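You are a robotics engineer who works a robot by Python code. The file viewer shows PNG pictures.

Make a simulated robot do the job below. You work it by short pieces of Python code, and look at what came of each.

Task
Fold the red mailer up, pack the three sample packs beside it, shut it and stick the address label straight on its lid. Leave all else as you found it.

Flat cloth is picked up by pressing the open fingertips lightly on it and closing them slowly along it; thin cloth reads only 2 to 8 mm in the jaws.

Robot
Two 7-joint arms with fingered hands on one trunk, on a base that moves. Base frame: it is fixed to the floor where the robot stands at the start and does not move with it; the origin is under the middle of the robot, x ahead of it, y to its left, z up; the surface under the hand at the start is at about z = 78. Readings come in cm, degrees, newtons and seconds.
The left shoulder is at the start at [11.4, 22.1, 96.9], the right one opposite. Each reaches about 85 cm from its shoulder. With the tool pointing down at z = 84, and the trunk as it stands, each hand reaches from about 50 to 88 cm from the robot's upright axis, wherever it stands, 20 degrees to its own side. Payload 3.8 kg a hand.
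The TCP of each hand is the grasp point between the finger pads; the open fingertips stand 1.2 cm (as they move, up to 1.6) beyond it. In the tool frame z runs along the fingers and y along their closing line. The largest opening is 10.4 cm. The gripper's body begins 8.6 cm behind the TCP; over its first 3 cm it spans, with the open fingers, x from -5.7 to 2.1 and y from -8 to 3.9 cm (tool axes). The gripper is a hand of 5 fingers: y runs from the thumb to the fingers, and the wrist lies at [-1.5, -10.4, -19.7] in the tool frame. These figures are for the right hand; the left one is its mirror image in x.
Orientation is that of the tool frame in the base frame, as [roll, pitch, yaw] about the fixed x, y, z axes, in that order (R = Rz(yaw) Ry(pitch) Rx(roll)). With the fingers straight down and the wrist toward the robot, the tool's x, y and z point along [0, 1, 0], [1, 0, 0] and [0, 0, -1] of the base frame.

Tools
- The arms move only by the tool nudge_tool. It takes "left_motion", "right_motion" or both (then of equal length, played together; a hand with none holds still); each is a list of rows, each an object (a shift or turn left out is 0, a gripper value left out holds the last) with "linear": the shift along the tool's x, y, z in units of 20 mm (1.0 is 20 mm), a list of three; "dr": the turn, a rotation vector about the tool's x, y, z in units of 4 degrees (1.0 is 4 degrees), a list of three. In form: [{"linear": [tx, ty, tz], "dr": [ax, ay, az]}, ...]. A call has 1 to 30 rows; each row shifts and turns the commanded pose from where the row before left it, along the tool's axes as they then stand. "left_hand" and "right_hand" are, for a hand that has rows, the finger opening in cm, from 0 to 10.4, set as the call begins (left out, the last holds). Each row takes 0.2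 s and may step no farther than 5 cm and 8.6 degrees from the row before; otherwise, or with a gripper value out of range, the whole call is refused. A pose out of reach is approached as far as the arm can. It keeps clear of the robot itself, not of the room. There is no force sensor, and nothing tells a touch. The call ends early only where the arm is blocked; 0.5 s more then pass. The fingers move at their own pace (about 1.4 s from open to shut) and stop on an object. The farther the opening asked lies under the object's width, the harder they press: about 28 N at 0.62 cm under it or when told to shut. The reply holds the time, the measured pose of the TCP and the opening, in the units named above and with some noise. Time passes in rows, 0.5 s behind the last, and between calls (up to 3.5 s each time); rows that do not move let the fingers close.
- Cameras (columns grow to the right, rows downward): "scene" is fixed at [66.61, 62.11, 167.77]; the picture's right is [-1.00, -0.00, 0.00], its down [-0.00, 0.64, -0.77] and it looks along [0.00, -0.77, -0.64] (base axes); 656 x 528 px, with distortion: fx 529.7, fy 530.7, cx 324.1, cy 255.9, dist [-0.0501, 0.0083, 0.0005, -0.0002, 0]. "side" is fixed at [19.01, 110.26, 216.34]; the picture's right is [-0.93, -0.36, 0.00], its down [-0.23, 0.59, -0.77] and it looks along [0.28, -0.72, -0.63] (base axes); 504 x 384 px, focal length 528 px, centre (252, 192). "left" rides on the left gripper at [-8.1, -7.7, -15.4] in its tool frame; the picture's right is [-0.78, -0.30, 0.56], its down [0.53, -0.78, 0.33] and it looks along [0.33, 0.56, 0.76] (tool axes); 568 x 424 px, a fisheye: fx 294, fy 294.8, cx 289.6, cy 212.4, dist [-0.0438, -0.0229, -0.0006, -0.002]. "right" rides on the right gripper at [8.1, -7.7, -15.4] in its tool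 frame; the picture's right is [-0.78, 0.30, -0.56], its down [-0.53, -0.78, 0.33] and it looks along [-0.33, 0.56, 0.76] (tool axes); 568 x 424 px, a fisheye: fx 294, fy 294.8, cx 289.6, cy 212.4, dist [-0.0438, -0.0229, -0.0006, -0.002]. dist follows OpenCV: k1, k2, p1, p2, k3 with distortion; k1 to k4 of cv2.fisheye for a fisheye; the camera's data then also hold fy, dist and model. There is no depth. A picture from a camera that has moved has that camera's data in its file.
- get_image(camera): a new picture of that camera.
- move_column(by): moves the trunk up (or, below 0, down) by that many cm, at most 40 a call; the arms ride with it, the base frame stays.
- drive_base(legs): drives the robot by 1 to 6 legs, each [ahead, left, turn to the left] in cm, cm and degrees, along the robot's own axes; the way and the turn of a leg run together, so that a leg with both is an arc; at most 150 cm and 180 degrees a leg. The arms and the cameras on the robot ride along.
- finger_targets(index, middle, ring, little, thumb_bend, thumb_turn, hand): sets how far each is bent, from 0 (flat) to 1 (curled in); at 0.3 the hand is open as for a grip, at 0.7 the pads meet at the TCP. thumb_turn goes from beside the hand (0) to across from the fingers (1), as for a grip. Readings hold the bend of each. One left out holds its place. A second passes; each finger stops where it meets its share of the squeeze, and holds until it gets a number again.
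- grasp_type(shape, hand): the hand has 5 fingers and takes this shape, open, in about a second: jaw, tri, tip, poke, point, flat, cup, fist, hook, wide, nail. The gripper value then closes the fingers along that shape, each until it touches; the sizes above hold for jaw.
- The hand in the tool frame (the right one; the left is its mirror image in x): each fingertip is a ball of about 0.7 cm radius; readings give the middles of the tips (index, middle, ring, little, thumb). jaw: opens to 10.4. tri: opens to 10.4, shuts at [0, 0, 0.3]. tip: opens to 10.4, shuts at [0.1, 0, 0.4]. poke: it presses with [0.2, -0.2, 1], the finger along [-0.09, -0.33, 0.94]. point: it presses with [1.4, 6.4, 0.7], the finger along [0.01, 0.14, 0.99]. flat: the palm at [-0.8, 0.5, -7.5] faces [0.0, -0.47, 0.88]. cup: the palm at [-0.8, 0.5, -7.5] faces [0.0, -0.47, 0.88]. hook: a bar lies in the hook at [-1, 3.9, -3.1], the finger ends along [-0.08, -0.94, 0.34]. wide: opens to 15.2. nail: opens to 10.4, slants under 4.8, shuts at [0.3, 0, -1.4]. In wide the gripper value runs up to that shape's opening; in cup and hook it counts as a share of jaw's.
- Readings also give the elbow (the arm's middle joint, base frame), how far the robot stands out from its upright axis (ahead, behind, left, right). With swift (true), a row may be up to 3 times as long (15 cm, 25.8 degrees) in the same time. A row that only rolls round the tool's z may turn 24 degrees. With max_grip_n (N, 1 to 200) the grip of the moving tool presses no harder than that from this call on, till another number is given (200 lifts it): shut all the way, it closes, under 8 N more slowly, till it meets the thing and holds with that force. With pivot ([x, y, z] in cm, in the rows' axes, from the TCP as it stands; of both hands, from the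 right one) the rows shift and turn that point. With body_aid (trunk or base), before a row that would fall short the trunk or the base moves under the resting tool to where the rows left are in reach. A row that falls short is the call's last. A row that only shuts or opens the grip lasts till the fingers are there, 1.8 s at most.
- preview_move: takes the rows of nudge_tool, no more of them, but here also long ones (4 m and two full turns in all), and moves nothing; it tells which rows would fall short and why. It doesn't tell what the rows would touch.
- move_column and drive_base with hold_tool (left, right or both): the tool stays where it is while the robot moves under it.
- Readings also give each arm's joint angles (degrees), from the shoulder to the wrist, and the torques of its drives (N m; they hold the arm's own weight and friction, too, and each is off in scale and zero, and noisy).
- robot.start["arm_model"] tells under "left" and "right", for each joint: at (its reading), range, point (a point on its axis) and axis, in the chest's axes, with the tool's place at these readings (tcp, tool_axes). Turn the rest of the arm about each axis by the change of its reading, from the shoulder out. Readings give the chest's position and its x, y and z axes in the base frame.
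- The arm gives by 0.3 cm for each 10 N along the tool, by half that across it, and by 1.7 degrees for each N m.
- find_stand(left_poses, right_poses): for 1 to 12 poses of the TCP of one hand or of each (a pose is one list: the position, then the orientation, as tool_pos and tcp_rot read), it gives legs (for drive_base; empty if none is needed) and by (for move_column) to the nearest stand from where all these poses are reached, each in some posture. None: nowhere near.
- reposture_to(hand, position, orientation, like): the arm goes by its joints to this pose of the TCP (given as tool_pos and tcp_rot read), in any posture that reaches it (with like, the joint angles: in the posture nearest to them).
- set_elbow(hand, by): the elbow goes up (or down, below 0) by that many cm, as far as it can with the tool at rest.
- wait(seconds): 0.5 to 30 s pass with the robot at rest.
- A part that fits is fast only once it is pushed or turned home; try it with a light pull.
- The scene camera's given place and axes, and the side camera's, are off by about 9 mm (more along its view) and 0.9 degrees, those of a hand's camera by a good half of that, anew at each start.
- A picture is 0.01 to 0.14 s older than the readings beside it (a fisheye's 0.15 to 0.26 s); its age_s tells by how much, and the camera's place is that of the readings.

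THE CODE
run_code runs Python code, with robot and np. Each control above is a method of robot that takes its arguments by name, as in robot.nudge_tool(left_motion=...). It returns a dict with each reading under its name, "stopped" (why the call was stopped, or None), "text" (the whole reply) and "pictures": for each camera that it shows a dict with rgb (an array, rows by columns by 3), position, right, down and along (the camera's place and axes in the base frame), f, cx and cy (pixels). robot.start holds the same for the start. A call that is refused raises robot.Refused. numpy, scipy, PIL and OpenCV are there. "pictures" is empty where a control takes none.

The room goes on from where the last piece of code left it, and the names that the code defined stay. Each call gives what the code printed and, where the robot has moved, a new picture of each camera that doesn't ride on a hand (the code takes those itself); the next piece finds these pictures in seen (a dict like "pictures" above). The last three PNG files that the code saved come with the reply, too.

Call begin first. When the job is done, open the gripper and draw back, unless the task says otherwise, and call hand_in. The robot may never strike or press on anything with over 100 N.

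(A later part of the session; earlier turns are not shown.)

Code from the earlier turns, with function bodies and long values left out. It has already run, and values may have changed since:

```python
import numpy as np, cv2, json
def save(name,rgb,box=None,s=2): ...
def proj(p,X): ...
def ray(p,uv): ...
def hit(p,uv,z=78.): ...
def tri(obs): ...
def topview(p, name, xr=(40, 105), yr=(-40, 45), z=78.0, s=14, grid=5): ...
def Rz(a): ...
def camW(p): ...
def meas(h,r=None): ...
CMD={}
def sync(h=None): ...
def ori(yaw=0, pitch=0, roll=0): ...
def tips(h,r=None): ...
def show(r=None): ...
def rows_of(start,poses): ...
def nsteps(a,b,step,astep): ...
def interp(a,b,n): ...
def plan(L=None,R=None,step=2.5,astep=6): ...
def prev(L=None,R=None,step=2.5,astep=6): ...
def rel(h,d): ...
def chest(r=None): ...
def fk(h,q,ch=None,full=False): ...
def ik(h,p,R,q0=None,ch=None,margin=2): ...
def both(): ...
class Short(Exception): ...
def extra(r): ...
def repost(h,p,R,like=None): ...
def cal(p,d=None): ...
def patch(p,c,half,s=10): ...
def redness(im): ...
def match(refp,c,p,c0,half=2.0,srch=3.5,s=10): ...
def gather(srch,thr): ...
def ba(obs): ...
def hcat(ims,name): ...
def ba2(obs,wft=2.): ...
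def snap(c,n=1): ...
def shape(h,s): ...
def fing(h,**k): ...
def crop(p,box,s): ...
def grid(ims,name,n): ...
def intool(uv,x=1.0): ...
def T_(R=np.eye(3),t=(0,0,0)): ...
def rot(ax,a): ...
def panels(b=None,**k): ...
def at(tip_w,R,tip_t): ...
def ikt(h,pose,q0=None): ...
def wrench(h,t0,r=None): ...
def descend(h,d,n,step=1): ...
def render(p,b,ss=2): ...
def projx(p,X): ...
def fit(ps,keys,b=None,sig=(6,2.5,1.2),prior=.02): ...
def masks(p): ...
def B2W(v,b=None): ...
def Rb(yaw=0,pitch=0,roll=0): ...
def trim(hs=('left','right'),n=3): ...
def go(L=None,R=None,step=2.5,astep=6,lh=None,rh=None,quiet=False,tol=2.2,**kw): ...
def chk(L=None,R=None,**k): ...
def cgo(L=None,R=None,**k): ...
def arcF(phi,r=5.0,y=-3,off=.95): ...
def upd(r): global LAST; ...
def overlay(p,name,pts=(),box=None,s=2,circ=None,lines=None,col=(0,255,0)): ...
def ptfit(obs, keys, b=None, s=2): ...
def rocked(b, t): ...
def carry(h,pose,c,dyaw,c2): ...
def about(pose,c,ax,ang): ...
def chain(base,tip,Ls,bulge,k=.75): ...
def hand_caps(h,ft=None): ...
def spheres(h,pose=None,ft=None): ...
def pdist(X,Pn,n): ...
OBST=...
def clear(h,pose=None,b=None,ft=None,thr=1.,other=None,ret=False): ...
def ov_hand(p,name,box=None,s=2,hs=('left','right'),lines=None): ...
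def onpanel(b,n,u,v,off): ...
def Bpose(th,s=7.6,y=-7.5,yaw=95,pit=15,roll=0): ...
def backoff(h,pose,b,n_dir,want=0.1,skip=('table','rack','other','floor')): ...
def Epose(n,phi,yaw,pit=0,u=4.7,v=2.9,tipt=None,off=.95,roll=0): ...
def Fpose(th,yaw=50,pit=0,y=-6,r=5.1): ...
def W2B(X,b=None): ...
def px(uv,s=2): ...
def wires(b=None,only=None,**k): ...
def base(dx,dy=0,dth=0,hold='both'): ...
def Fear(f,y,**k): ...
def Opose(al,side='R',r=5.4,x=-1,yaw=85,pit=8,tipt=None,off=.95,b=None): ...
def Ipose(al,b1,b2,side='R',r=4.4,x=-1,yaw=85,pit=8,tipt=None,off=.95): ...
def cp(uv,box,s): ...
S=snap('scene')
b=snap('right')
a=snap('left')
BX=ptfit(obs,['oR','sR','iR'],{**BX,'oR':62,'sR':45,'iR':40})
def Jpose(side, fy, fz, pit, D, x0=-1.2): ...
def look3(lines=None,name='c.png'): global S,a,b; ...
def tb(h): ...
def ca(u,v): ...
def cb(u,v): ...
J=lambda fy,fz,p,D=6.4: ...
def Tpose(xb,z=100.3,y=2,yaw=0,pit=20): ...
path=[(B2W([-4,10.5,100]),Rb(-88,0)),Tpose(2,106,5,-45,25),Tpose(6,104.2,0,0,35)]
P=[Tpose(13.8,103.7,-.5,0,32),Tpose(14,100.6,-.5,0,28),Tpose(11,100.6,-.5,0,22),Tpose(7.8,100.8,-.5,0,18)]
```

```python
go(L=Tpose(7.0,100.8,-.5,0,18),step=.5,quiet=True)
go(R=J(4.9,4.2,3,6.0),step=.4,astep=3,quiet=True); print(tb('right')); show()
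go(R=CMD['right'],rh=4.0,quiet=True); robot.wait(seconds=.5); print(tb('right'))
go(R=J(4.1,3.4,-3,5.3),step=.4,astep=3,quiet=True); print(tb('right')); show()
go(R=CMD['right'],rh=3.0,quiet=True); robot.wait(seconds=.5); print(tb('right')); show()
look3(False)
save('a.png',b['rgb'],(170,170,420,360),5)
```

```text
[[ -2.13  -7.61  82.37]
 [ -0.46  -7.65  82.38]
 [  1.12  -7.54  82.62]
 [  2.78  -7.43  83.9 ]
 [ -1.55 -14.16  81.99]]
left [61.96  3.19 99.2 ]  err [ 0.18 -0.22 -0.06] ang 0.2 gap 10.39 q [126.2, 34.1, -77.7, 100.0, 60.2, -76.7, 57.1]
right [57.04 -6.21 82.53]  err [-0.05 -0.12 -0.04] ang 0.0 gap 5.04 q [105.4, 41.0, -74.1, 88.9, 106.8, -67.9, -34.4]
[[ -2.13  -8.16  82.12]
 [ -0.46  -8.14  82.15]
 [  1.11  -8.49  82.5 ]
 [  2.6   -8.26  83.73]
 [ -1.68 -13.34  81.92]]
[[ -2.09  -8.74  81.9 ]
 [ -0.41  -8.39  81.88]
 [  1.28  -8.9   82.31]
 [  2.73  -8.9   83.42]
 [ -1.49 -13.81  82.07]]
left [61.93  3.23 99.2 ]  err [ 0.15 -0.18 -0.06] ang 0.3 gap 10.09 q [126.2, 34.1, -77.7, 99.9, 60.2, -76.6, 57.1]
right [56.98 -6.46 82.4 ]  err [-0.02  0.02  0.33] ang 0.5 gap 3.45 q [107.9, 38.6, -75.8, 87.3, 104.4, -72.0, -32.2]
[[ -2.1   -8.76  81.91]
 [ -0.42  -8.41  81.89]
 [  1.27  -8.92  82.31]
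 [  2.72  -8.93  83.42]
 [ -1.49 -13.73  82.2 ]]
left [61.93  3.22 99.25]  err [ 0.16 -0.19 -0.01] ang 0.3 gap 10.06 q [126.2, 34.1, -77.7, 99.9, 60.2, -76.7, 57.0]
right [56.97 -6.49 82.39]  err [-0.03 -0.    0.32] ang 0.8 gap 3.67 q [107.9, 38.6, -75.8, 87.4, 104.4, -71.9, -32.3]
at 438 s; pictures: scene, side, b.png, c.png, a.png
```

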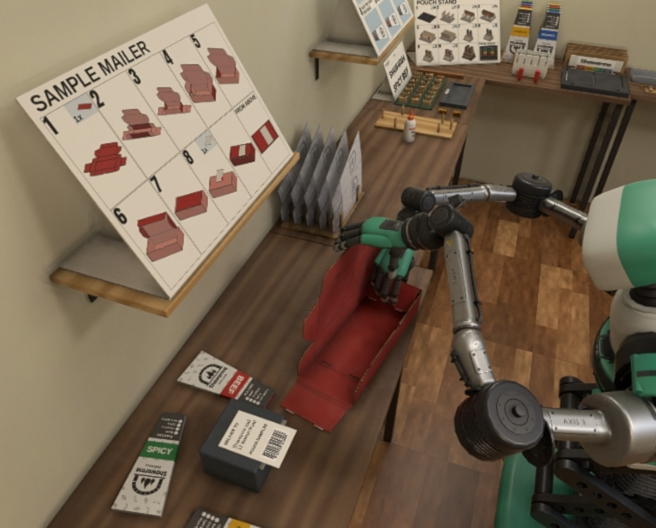

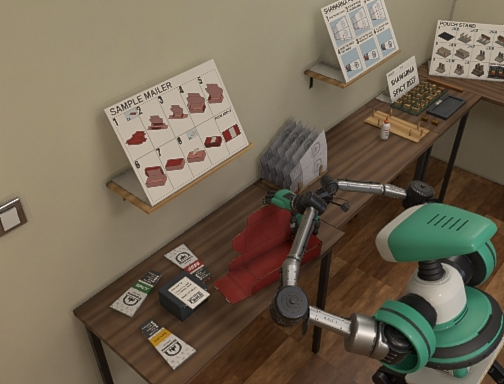

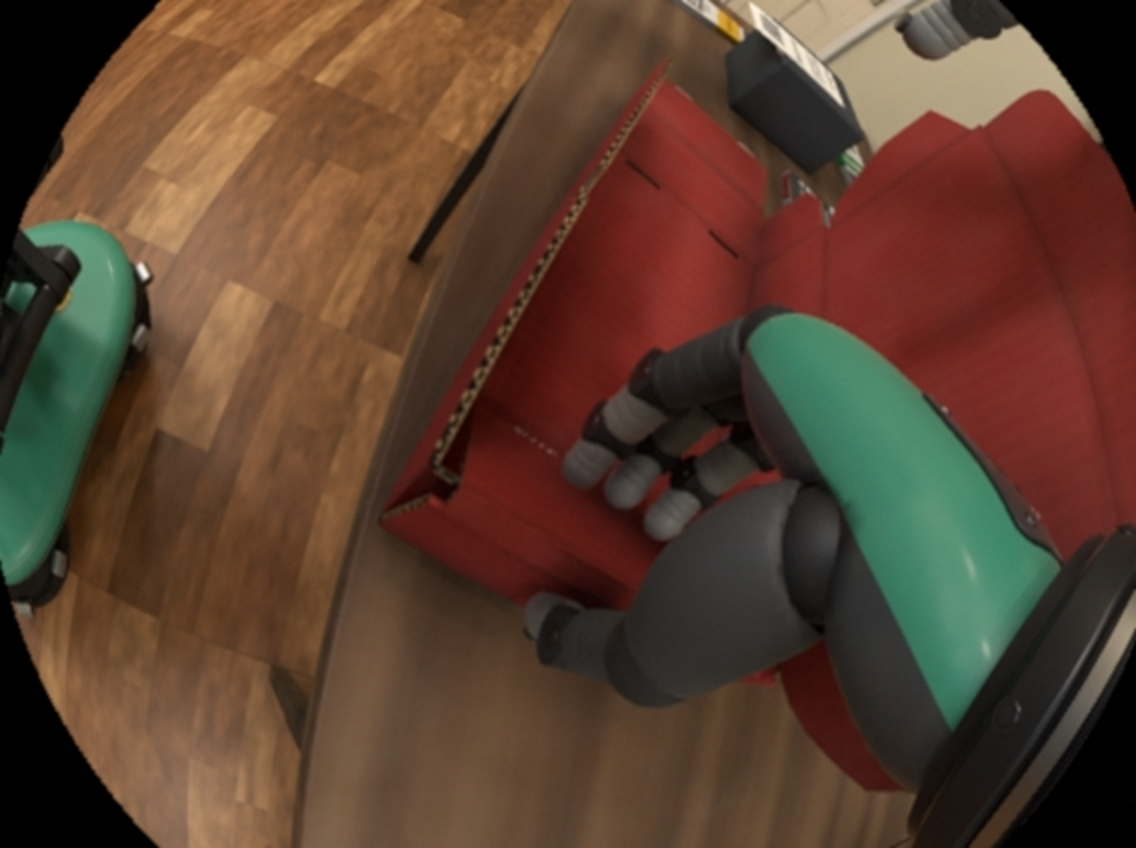

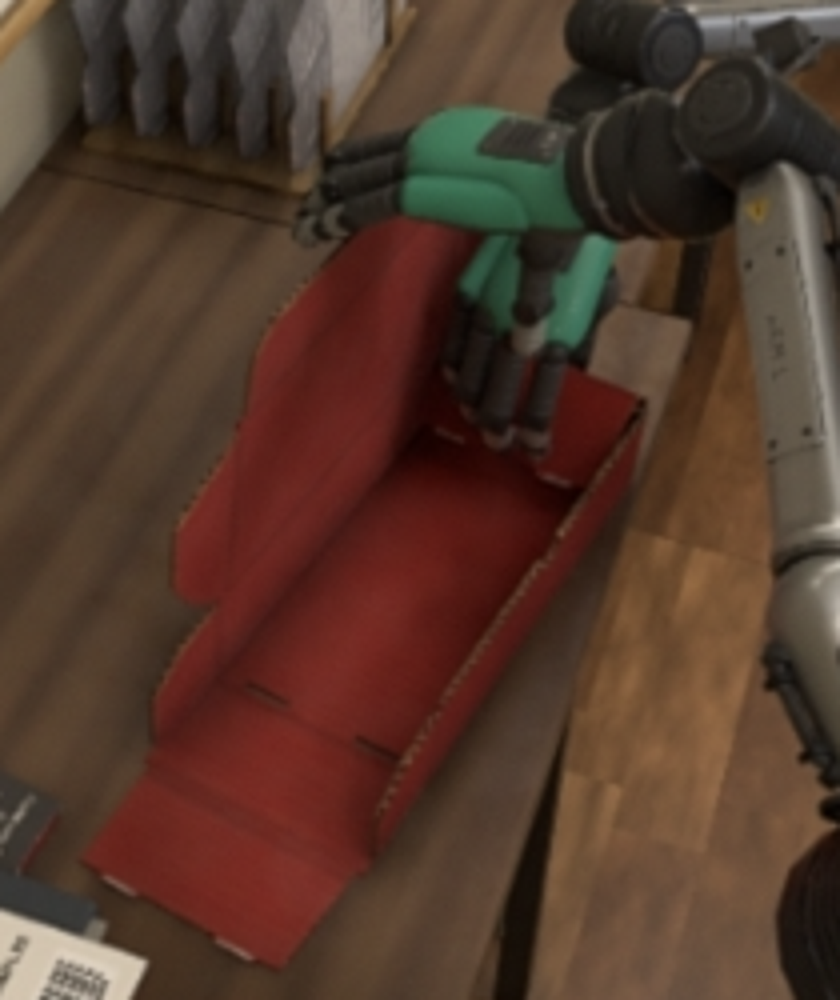

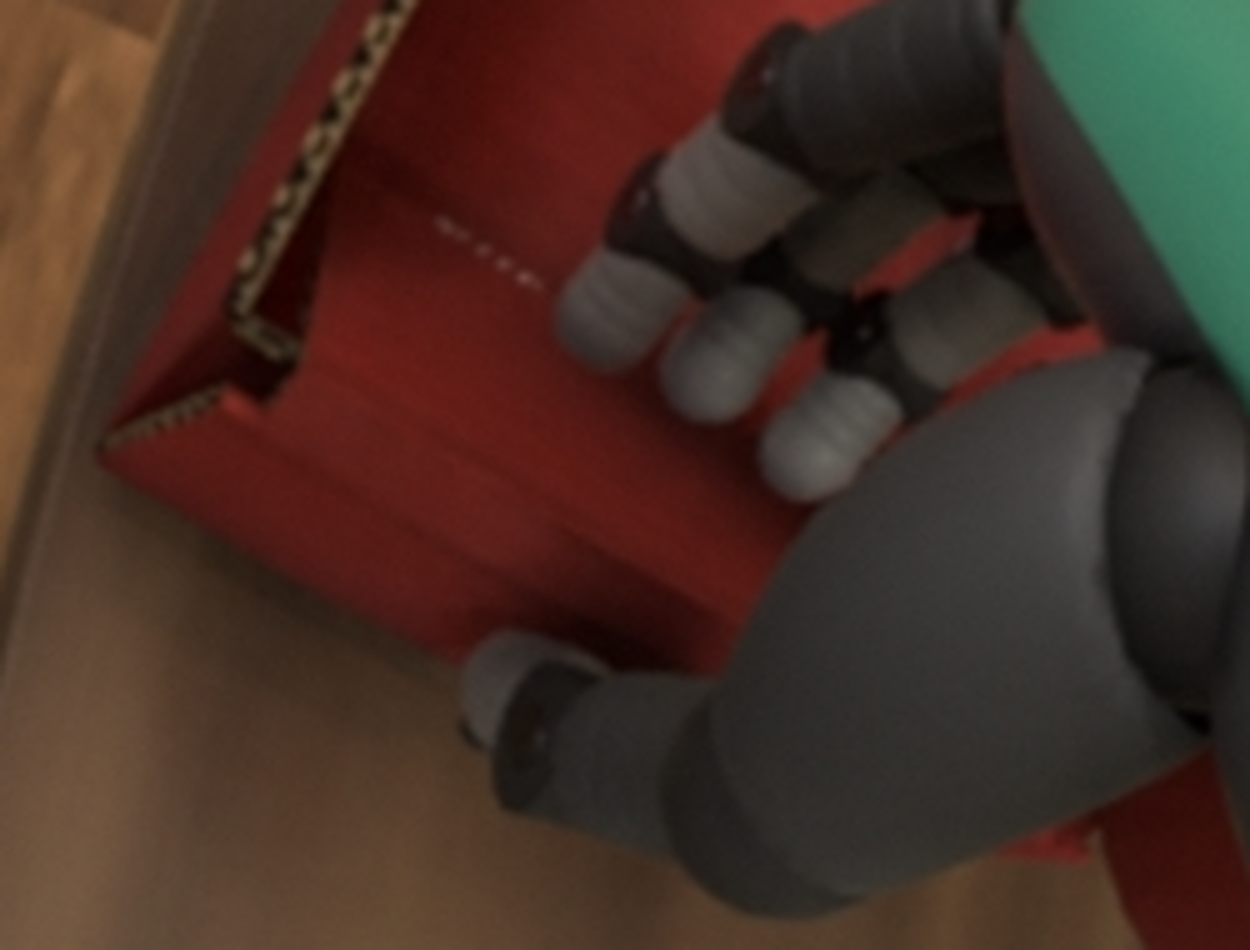

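```python
def cb2(u,v): return ((u/5+170)*2,(v/5+170)*2)
b0={**BX,'oR':83,'sR':65,'iR':80,'B':88,'lid':5,'tuck':2}
obs=[(b,cb2(98,460),'floor',('v',0)),(b,cb2(222,392),'oR',('v',1)),(b,cb2(238,315),'F',('v',2)),(b,cb2(305,350),'iR',('v',0)),(b,cb2(335,165),'iR',('v',1)),(b,(583,200),'F',1),(b,(752,265),'floor',('v',2)),(b,(823,270),'B',1),(b,(985,128),'lid',('v',2))]
b1=ptfit(obs,['oR','sR','iR','x','y','yaw','B','F','lid'],b0)
overlay(b,'b.png',lines=wires(b1))
overlay(b,'a.png',[],(170,170,420,360),5,lines=wires(b1,['oR','sR','iR','eFR','F']))
for p in [J(4.5,3.7,-22,5.6),J(3.7,3,-30,5.15),J(1.7,3,-39,3.2)]: print(clear('right',p,b1), ikt('right',*p) if False else '')
prev(R=[J(4.5,3.7,-22,5.6),J(3.7,3,-30,5.15),J(1.7,3,-39,3.2)])
```

```text
{'oR': 84.34, 'sR': 42.22, 'iR': 99.64, 'x': 60.08, 'y': 4.64, 'yaw': -9.9, 'B': 91.8, 'F': 87.95, 'lid': -1.05} [ 0.3 -3.   1.1  0.4 -0.1  1.8  0.3  0.4 -1.3 -0.9 -1.3 -0.1  1.7 -0.  -0.7  0.5]
{'lid': (0.7, 'palm'), 'eFR': (0.2, 'th3'), 'oR': (-0.7, 'th3'), 'sR': (-0.7, 'th3'), 'iR': (-0.3, 'idx3')} 
{'lid': (0.7, 'palm'), 'eFR': (0.4, 'th3'), 'oR': (-0.5, 'th3'), 'sR': (-0.5, 'th3'), 'iR': (-0.8, 'ring3'), 'other': (2.7, 'wristj', 'palm')} 
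{'lid': (0.7, 'palm'), 'tuck': (0.8, 'wristj'), 'eFR': (1.0, 'idx3'), 'oR': (0.2, 'th3'), 'sR': (0.2, 'th3'), 'iR': (-0.8, 'idx2'), 'other': (0.6, 'wristj', 'palm')} 
every row is in reach
right fingertips at the last pose, as now bent (base frame): [[50.9, -25.1, 80.6], [52.5, -25.8, 80.4], [53.9, -26.8, 81.0], [55.5, -26.9, 81.9], [49.4, -28.7, 83.8]]
at 438 s; pictures: scene, side, b.png, a.png
```

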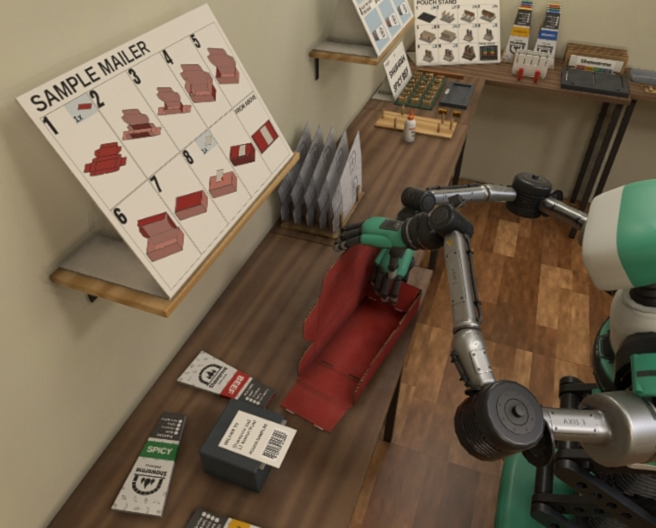

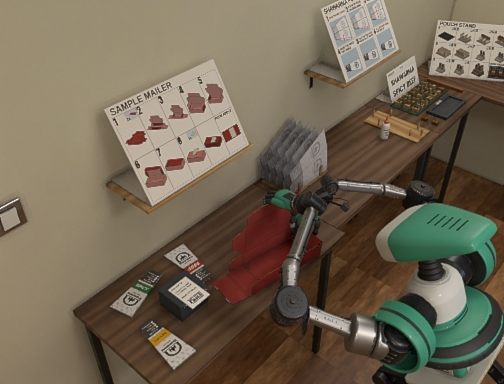

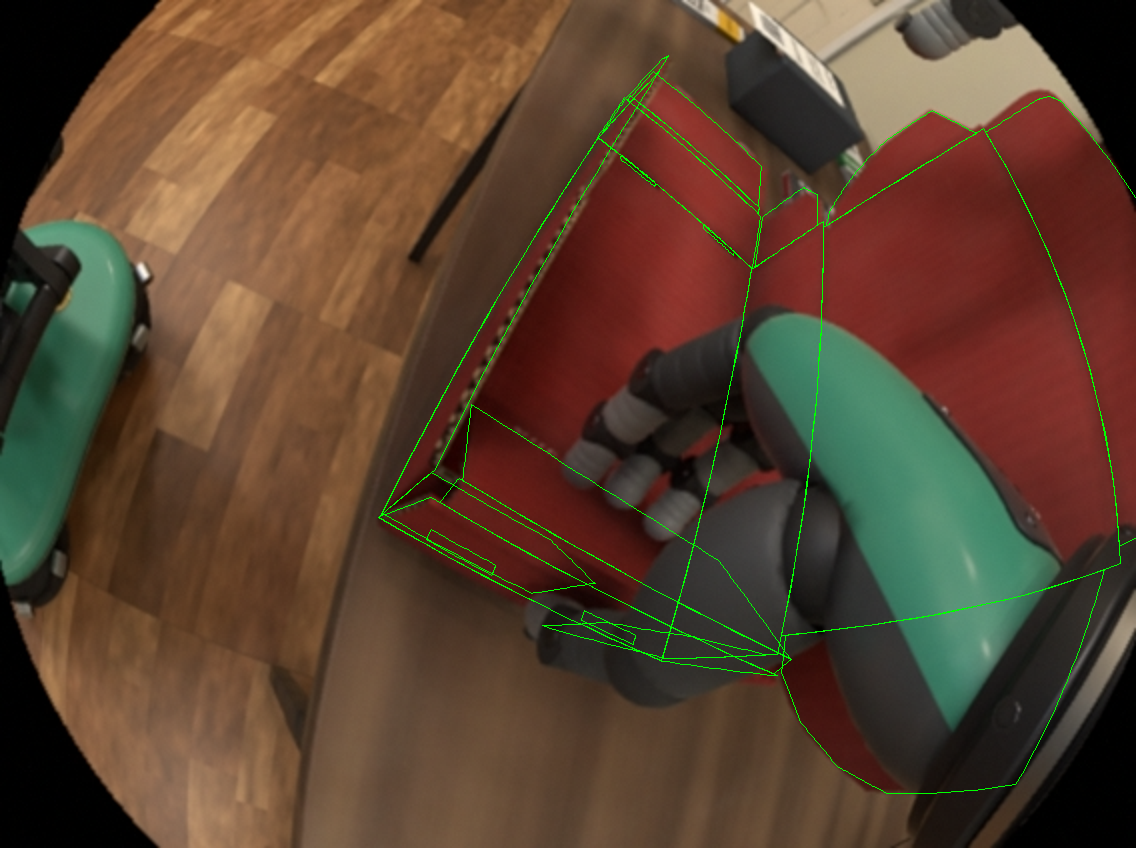

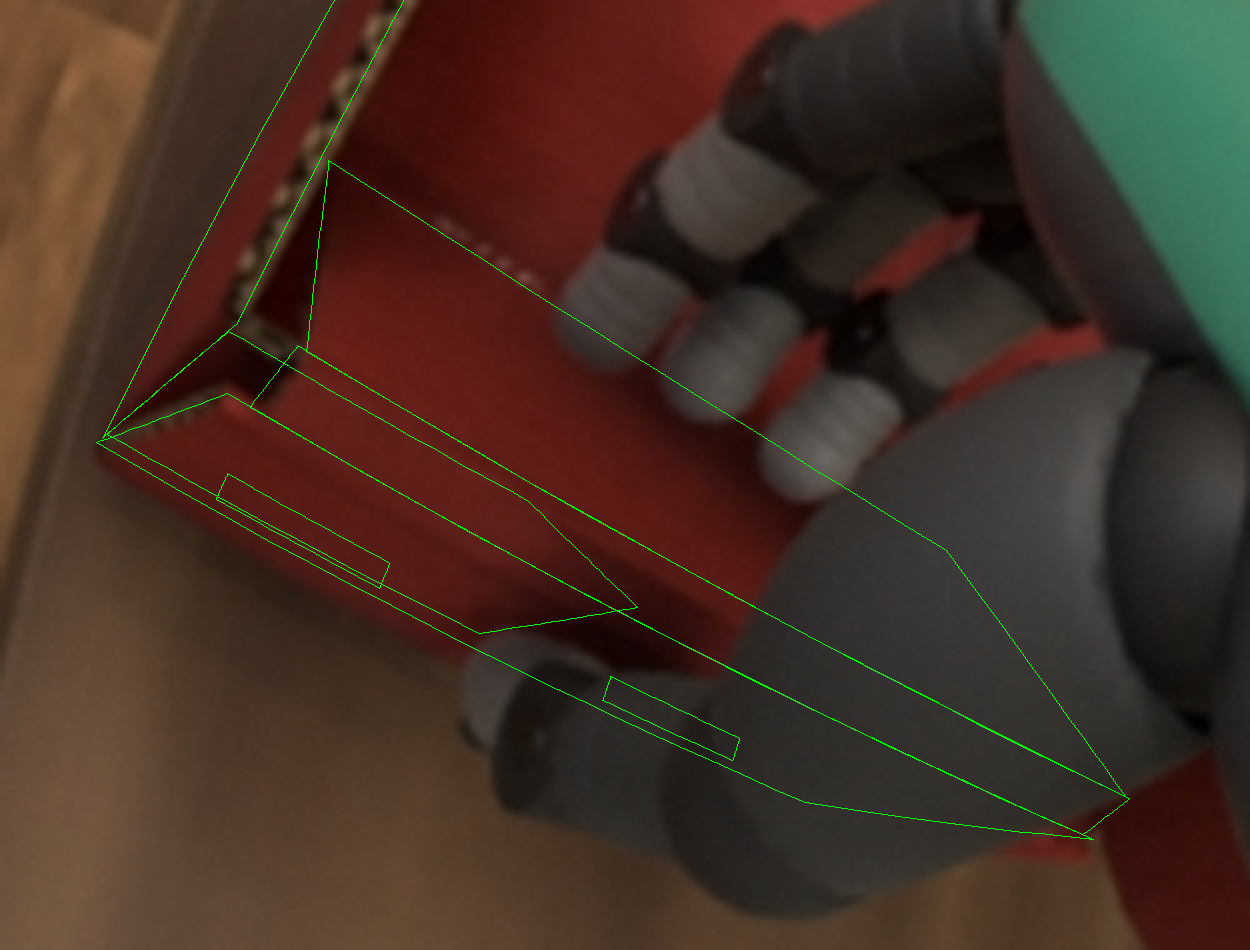

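```python
BX.update({k:b1[k] for k in ['oR','sR','iR','x','yaw','B','F','lid']},y=4.55,tuck=2)
print(tb('right'))
J=lambda fy,fz,p,D=6.4: Jpose('R',fy,fz,p,D,x0=-1.3)
go(R=J(4.2,4.6,-3,5.6),rh=4.4,step=.4,astep=3,quiet=True); robot.wait(seconds=.5); print(tb('right'))
go(R=[J(4.5,4.3,-12,5.7),J(4.7,3.7,-22,5.7)],step=.4,astep=2.5,quiet=True); print(tb('right')); show()
look3(False)
save('a.png',b['rgb'],(170,170,420,360),5)
```

```text
[[ -1.68  -9.03  81.91]
 [  0.    -8.71  81.89]
 [  1.68  -9.25  82.31]
 [  3.13  -9.28  83.42]
 [ -1.17 -14.    82.2 ]]
[[ -1.79  -8.44  82.6 ]
 [ -0.06  -8.44  82.63]
 [  1.57  -8.28  83.03]
 [  3.    -8.13  84.23]
 [ -1.22 -14.36  83.04]]
[[ -1.96  -7.97  81.62]
 [ -0.24  -8.    81.72]
 [  1.4   -7.68  81.97]
 [  2.83  -7.14  83.06]
 [ -1.39 -13.6   84.  ]]
left [61.91  3.48 99.29]  err [0.13 0.07 0.03] ang 0.3 gap 10.16 q [126.5, 34.0, -77.5, 99.9, 60.3, -76.9, 57.0]
right [56.92 -5.59 83.09]  err [-0.09 -0.13 -0.18] ang 0.2 gap 4.58 q [117.3, 25.0, -83.7, 76.6, 100.1, -86.1, -27.7]
at 442 s; pictures: scene, side, b.png, c.png, a.png
```

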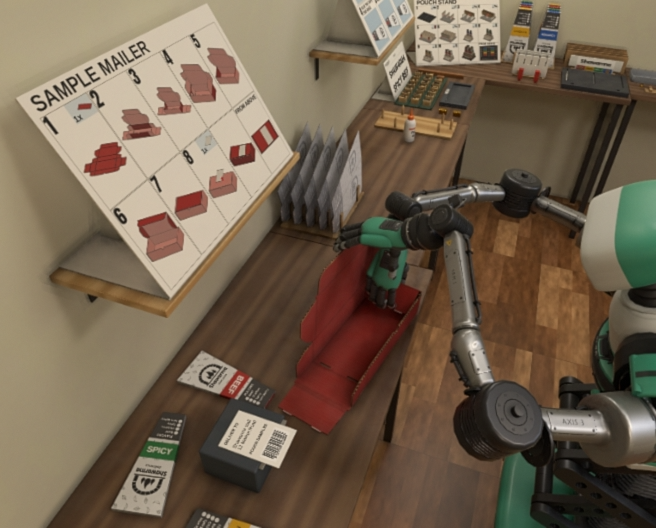

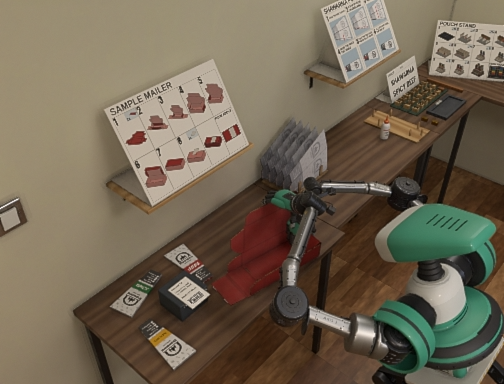

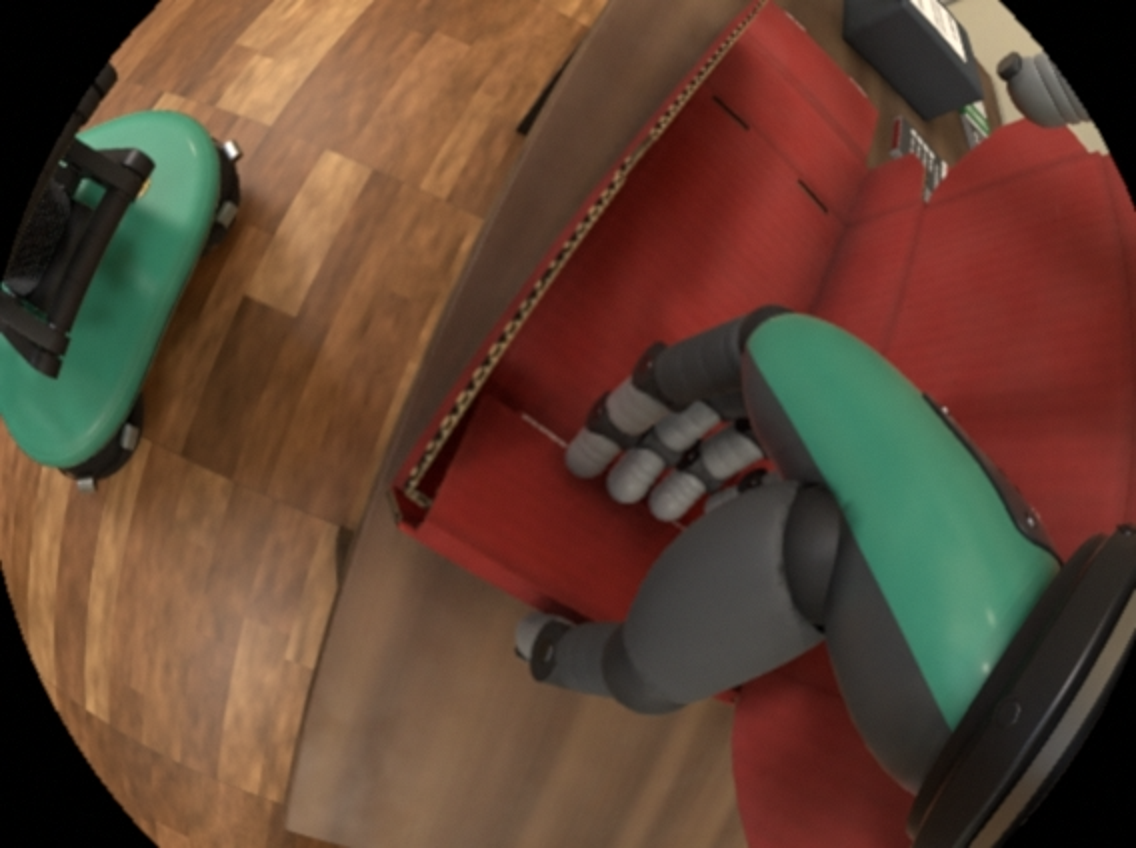

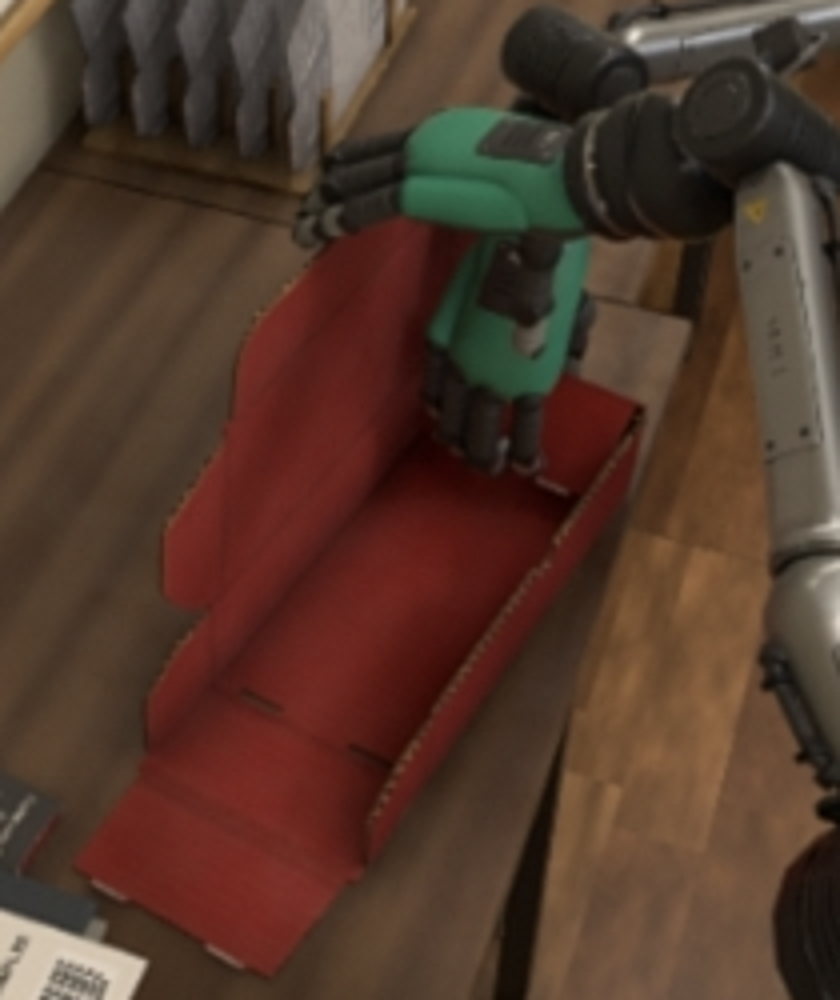

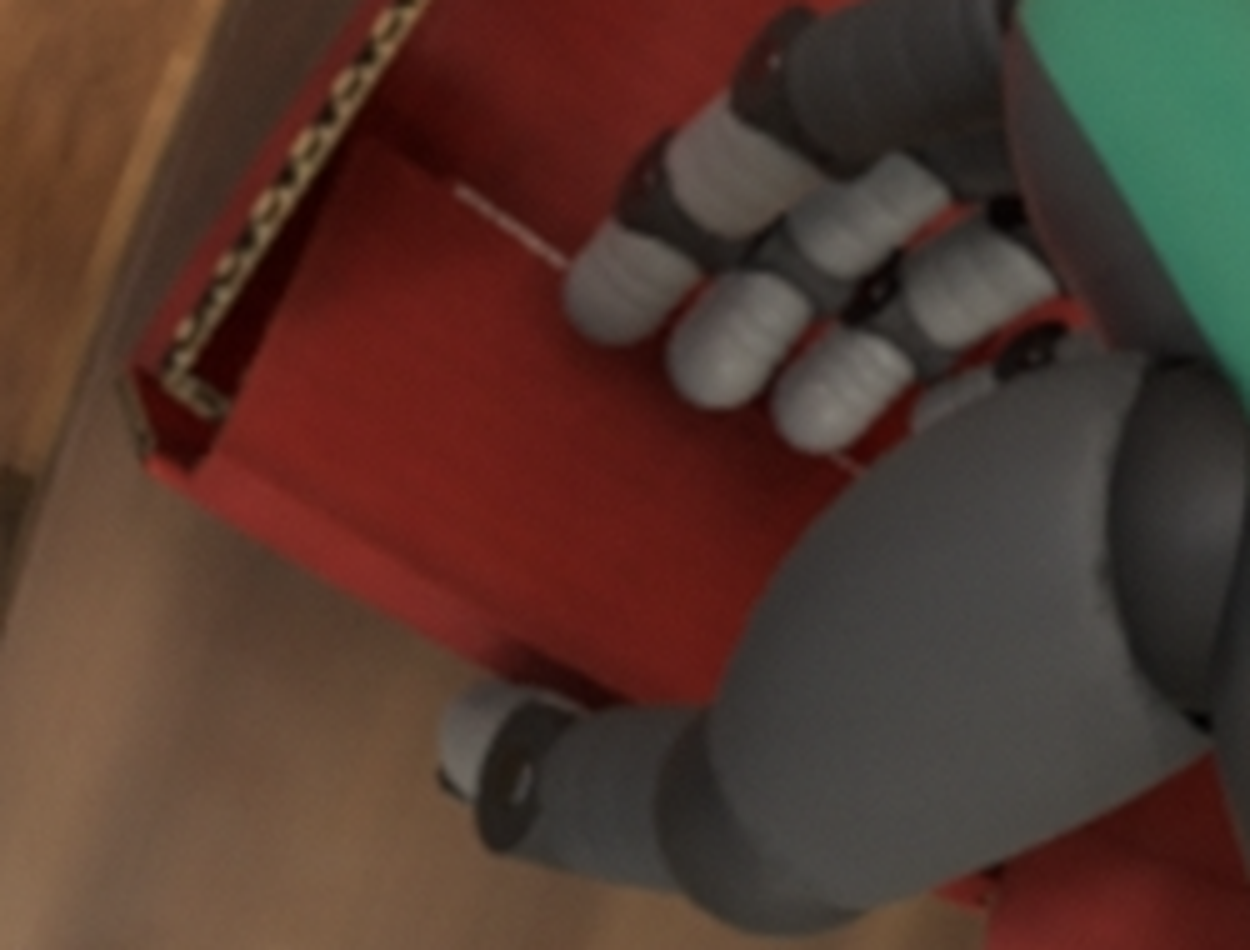

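```python
obs=[(b,cb2(130,372),'floor',('v',0)),(b,cb2(150,462),'oR',('v',1)),(b,cb2(175,378),'F',('v',2)),(b,cb2(365,140),'iR',('v',1)),(b,(628,165),'F',1),(b,(845,222),'floor',('v',2)),(b,(900,280),'B',1),(b,(1104,155),'lid',('v',2))]
b1=ptfit(obs,['oR','iR','x','y','yaw','B','F','lid'],BX)
BX.update(b1)
print(tb('right'),tb('left'))
Pn=panels(BX); print(np.array([W2B(p) for p in Pn['tuck']]).round(1))
overlay(b,'b.png',lines=wires(BX)); overlay(a,'a.png',lines=wires(BX)); overlay(S,'c.png',[],(260,190,470,440),4,lines=wires(BX))
```

```text
{'oR': 83.77, 'iR': 100.48, 'x': 60.32, 'y': 5.28, 'yaw': -10.45, 'B': 95.88, 'F': 87.19, 'lid': -7.94} [ 0.9 -2.1  1.1  0.9 -0.6  1.4 -1.5 -1.2 -0.3  1.1  0.5  0.1  0.6 -0.2]
[[ -1.99  -8.75  81.62]
 [ -0.27  -8.76  81.72]
 [  1.37  -8.43  81.97]
 [  2.79  -7.88  83.06]
 [ -1.37 -14.38  84.  ]] [[  7.55  -2.19 100.87]
 [  7.7   -0.38 100.82]
 [  7.64   1.23 101.12]
 [  6.71   2.81 102.85]
 [ -3.72  -1.45  97.18]]
[[  6.3 -11.3  96.9]
 [  6.3 -11.3 101.4]
 [  6.3 -10.9 102.3]
 [  6.3  -9.8 102.8]
 [  6.3   9.8 102.8]
 [  6.3  10.9 102.3]
 [  6.3  11.3 101.4]
 [  6.3  11.3  96.9]
 [  6.3 -11.3  96.9]]
at 442 s; pictures: b.png, a.png, c.png
```

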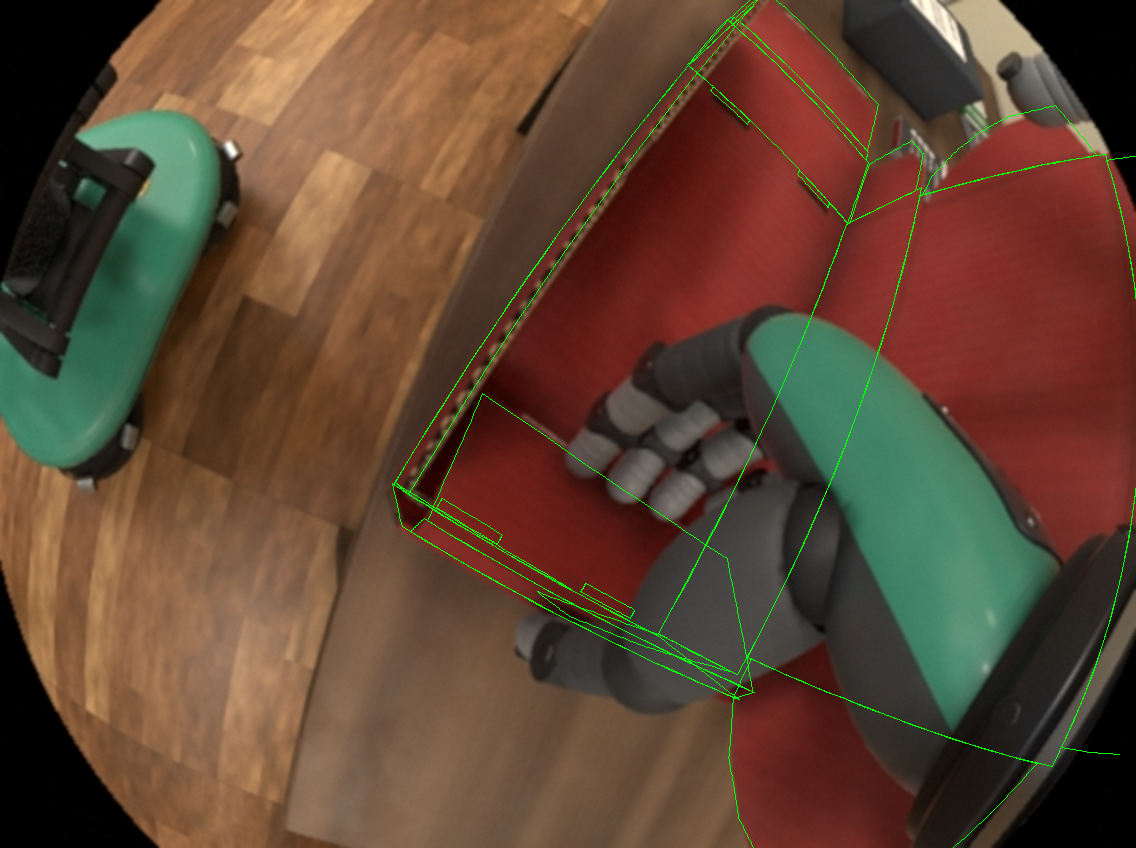

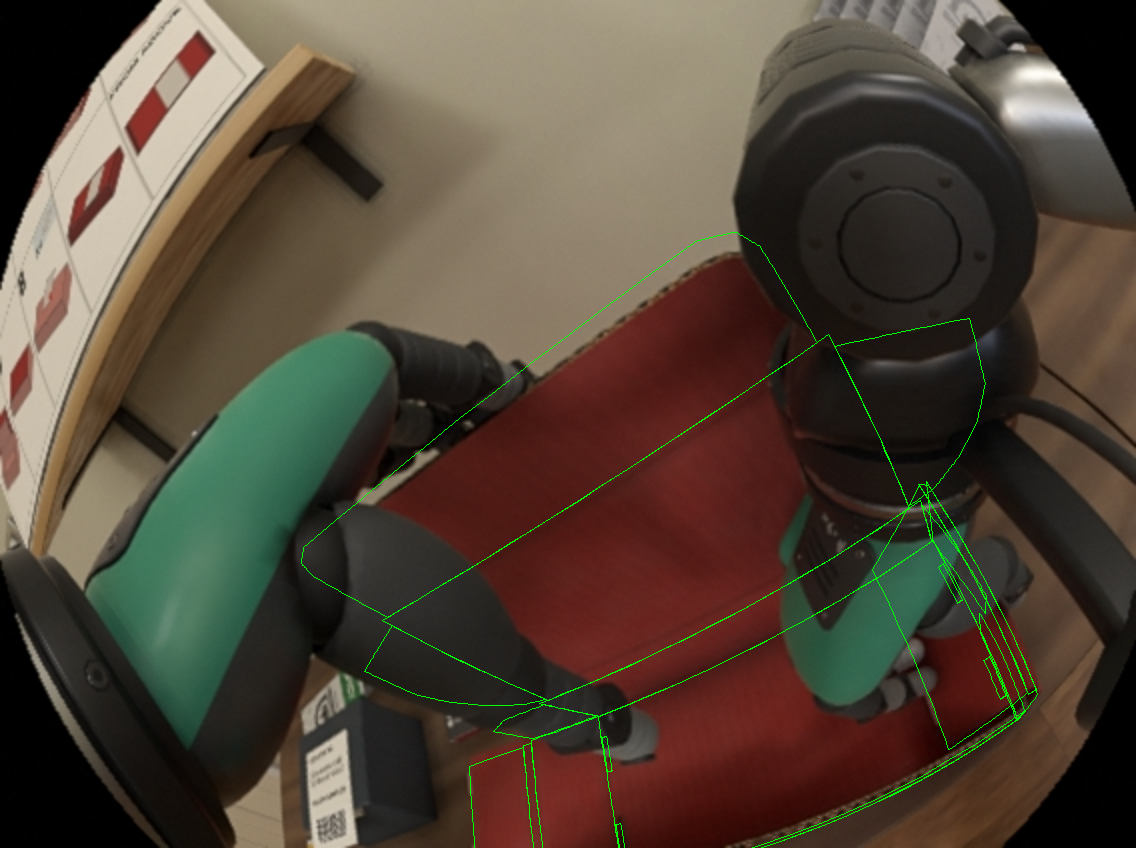

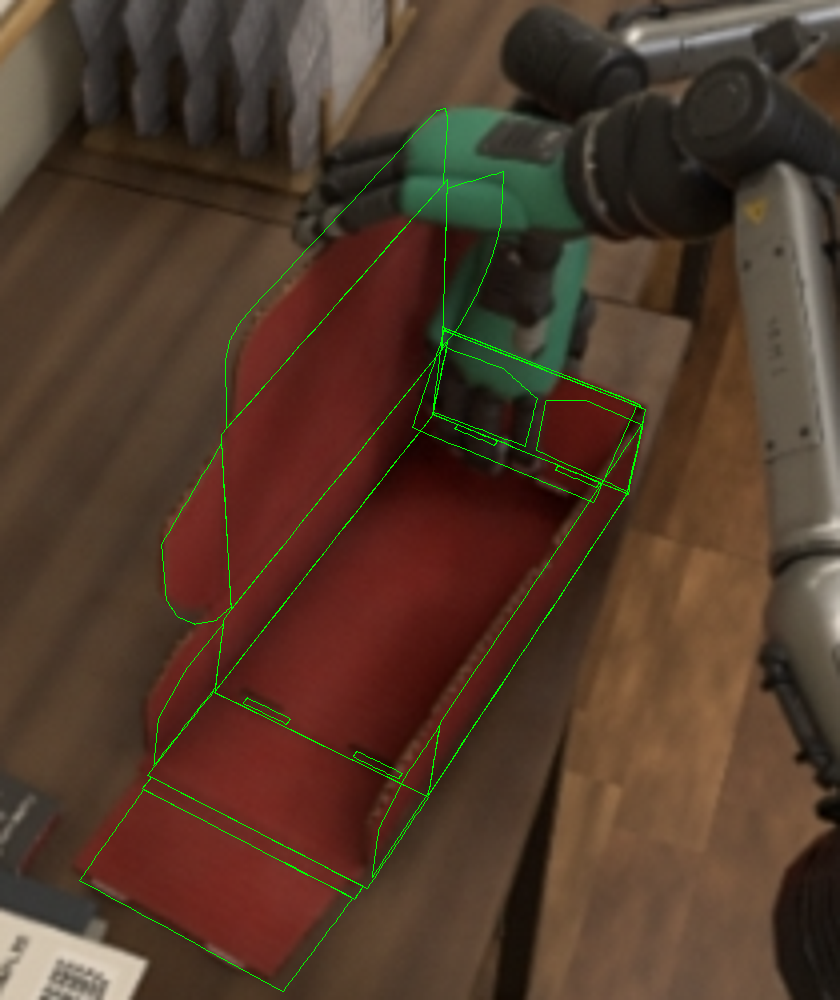

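```python
BX.update(y=5.0,x=60.4,yaw=-10.6,B=89,lid=3,tuck=2,F=88)
go(R=[J(4.45,4.4,-12,5.9),J(4.55,5.0,-3,5.9)],step=.4,astep=2.5,quiet=True); print(tb('right'))
def Gt(xb,z=100.3,y=1,pit=4): return (B2W([xb,y,z]),Rb(0,pit))
print(W2B(CMD['left'][0]))
print(clear('left',Gt(5.7)))
go(L=Gt(1.6,100.2,-1.2,6),step=.5,astep=2.5,quiet=True); print(tb('left'))
go(L=Gt(5.2,100.2,-1.2,4),lh=1.6,step=.65,astep=2.5,quiet=True); robot.wait(seconds=.5); print(tb('left'))
show()
look3(wires(BX))
```

```text
[[ -1.9   -8.52  83.01]
 [ -0.24  -8.32  83.1 ]
 [  1.45  -9.03  83.45]
 [  2.85  -8.62  84.71]
 [ -1.27 -14.21  83.45]]
[ 1.65 -1.31 99.26]
{}
[[  7.29  -1.84 100.56]
 [  7.56  -0.15 100.45]
 [  7.57   1.46 100.76]
 [  7.02   3.04 102.65]
 [ -4.36  -1.22  99.29]]
[[  6.75  -1.78 100.09]
 [  6.86  -0.07 100.06]
 [  6.84   1.54 100.38]
 [  6.91   3.2  101.61]
 [  3.44  -1.12  99.85]]
left [ 65.35   2.91 100.31]  err [0.06 0.05 0.11] ang 0.3 gap 1.85 q [126.7, 21.5, -75.7, 74.4, 70.8, -82.5, 41.9]
right [57.07 -5.69 83.6 ]  err [-0.03 -0.15 -0.08] ang 0.3 gap 4.11 q [108.3, 36.4, -76.0, 85.4, 104.3, -72.9, -31.8]
at 448 s; pictures: scene, side, a.png, b.png, c.png
```

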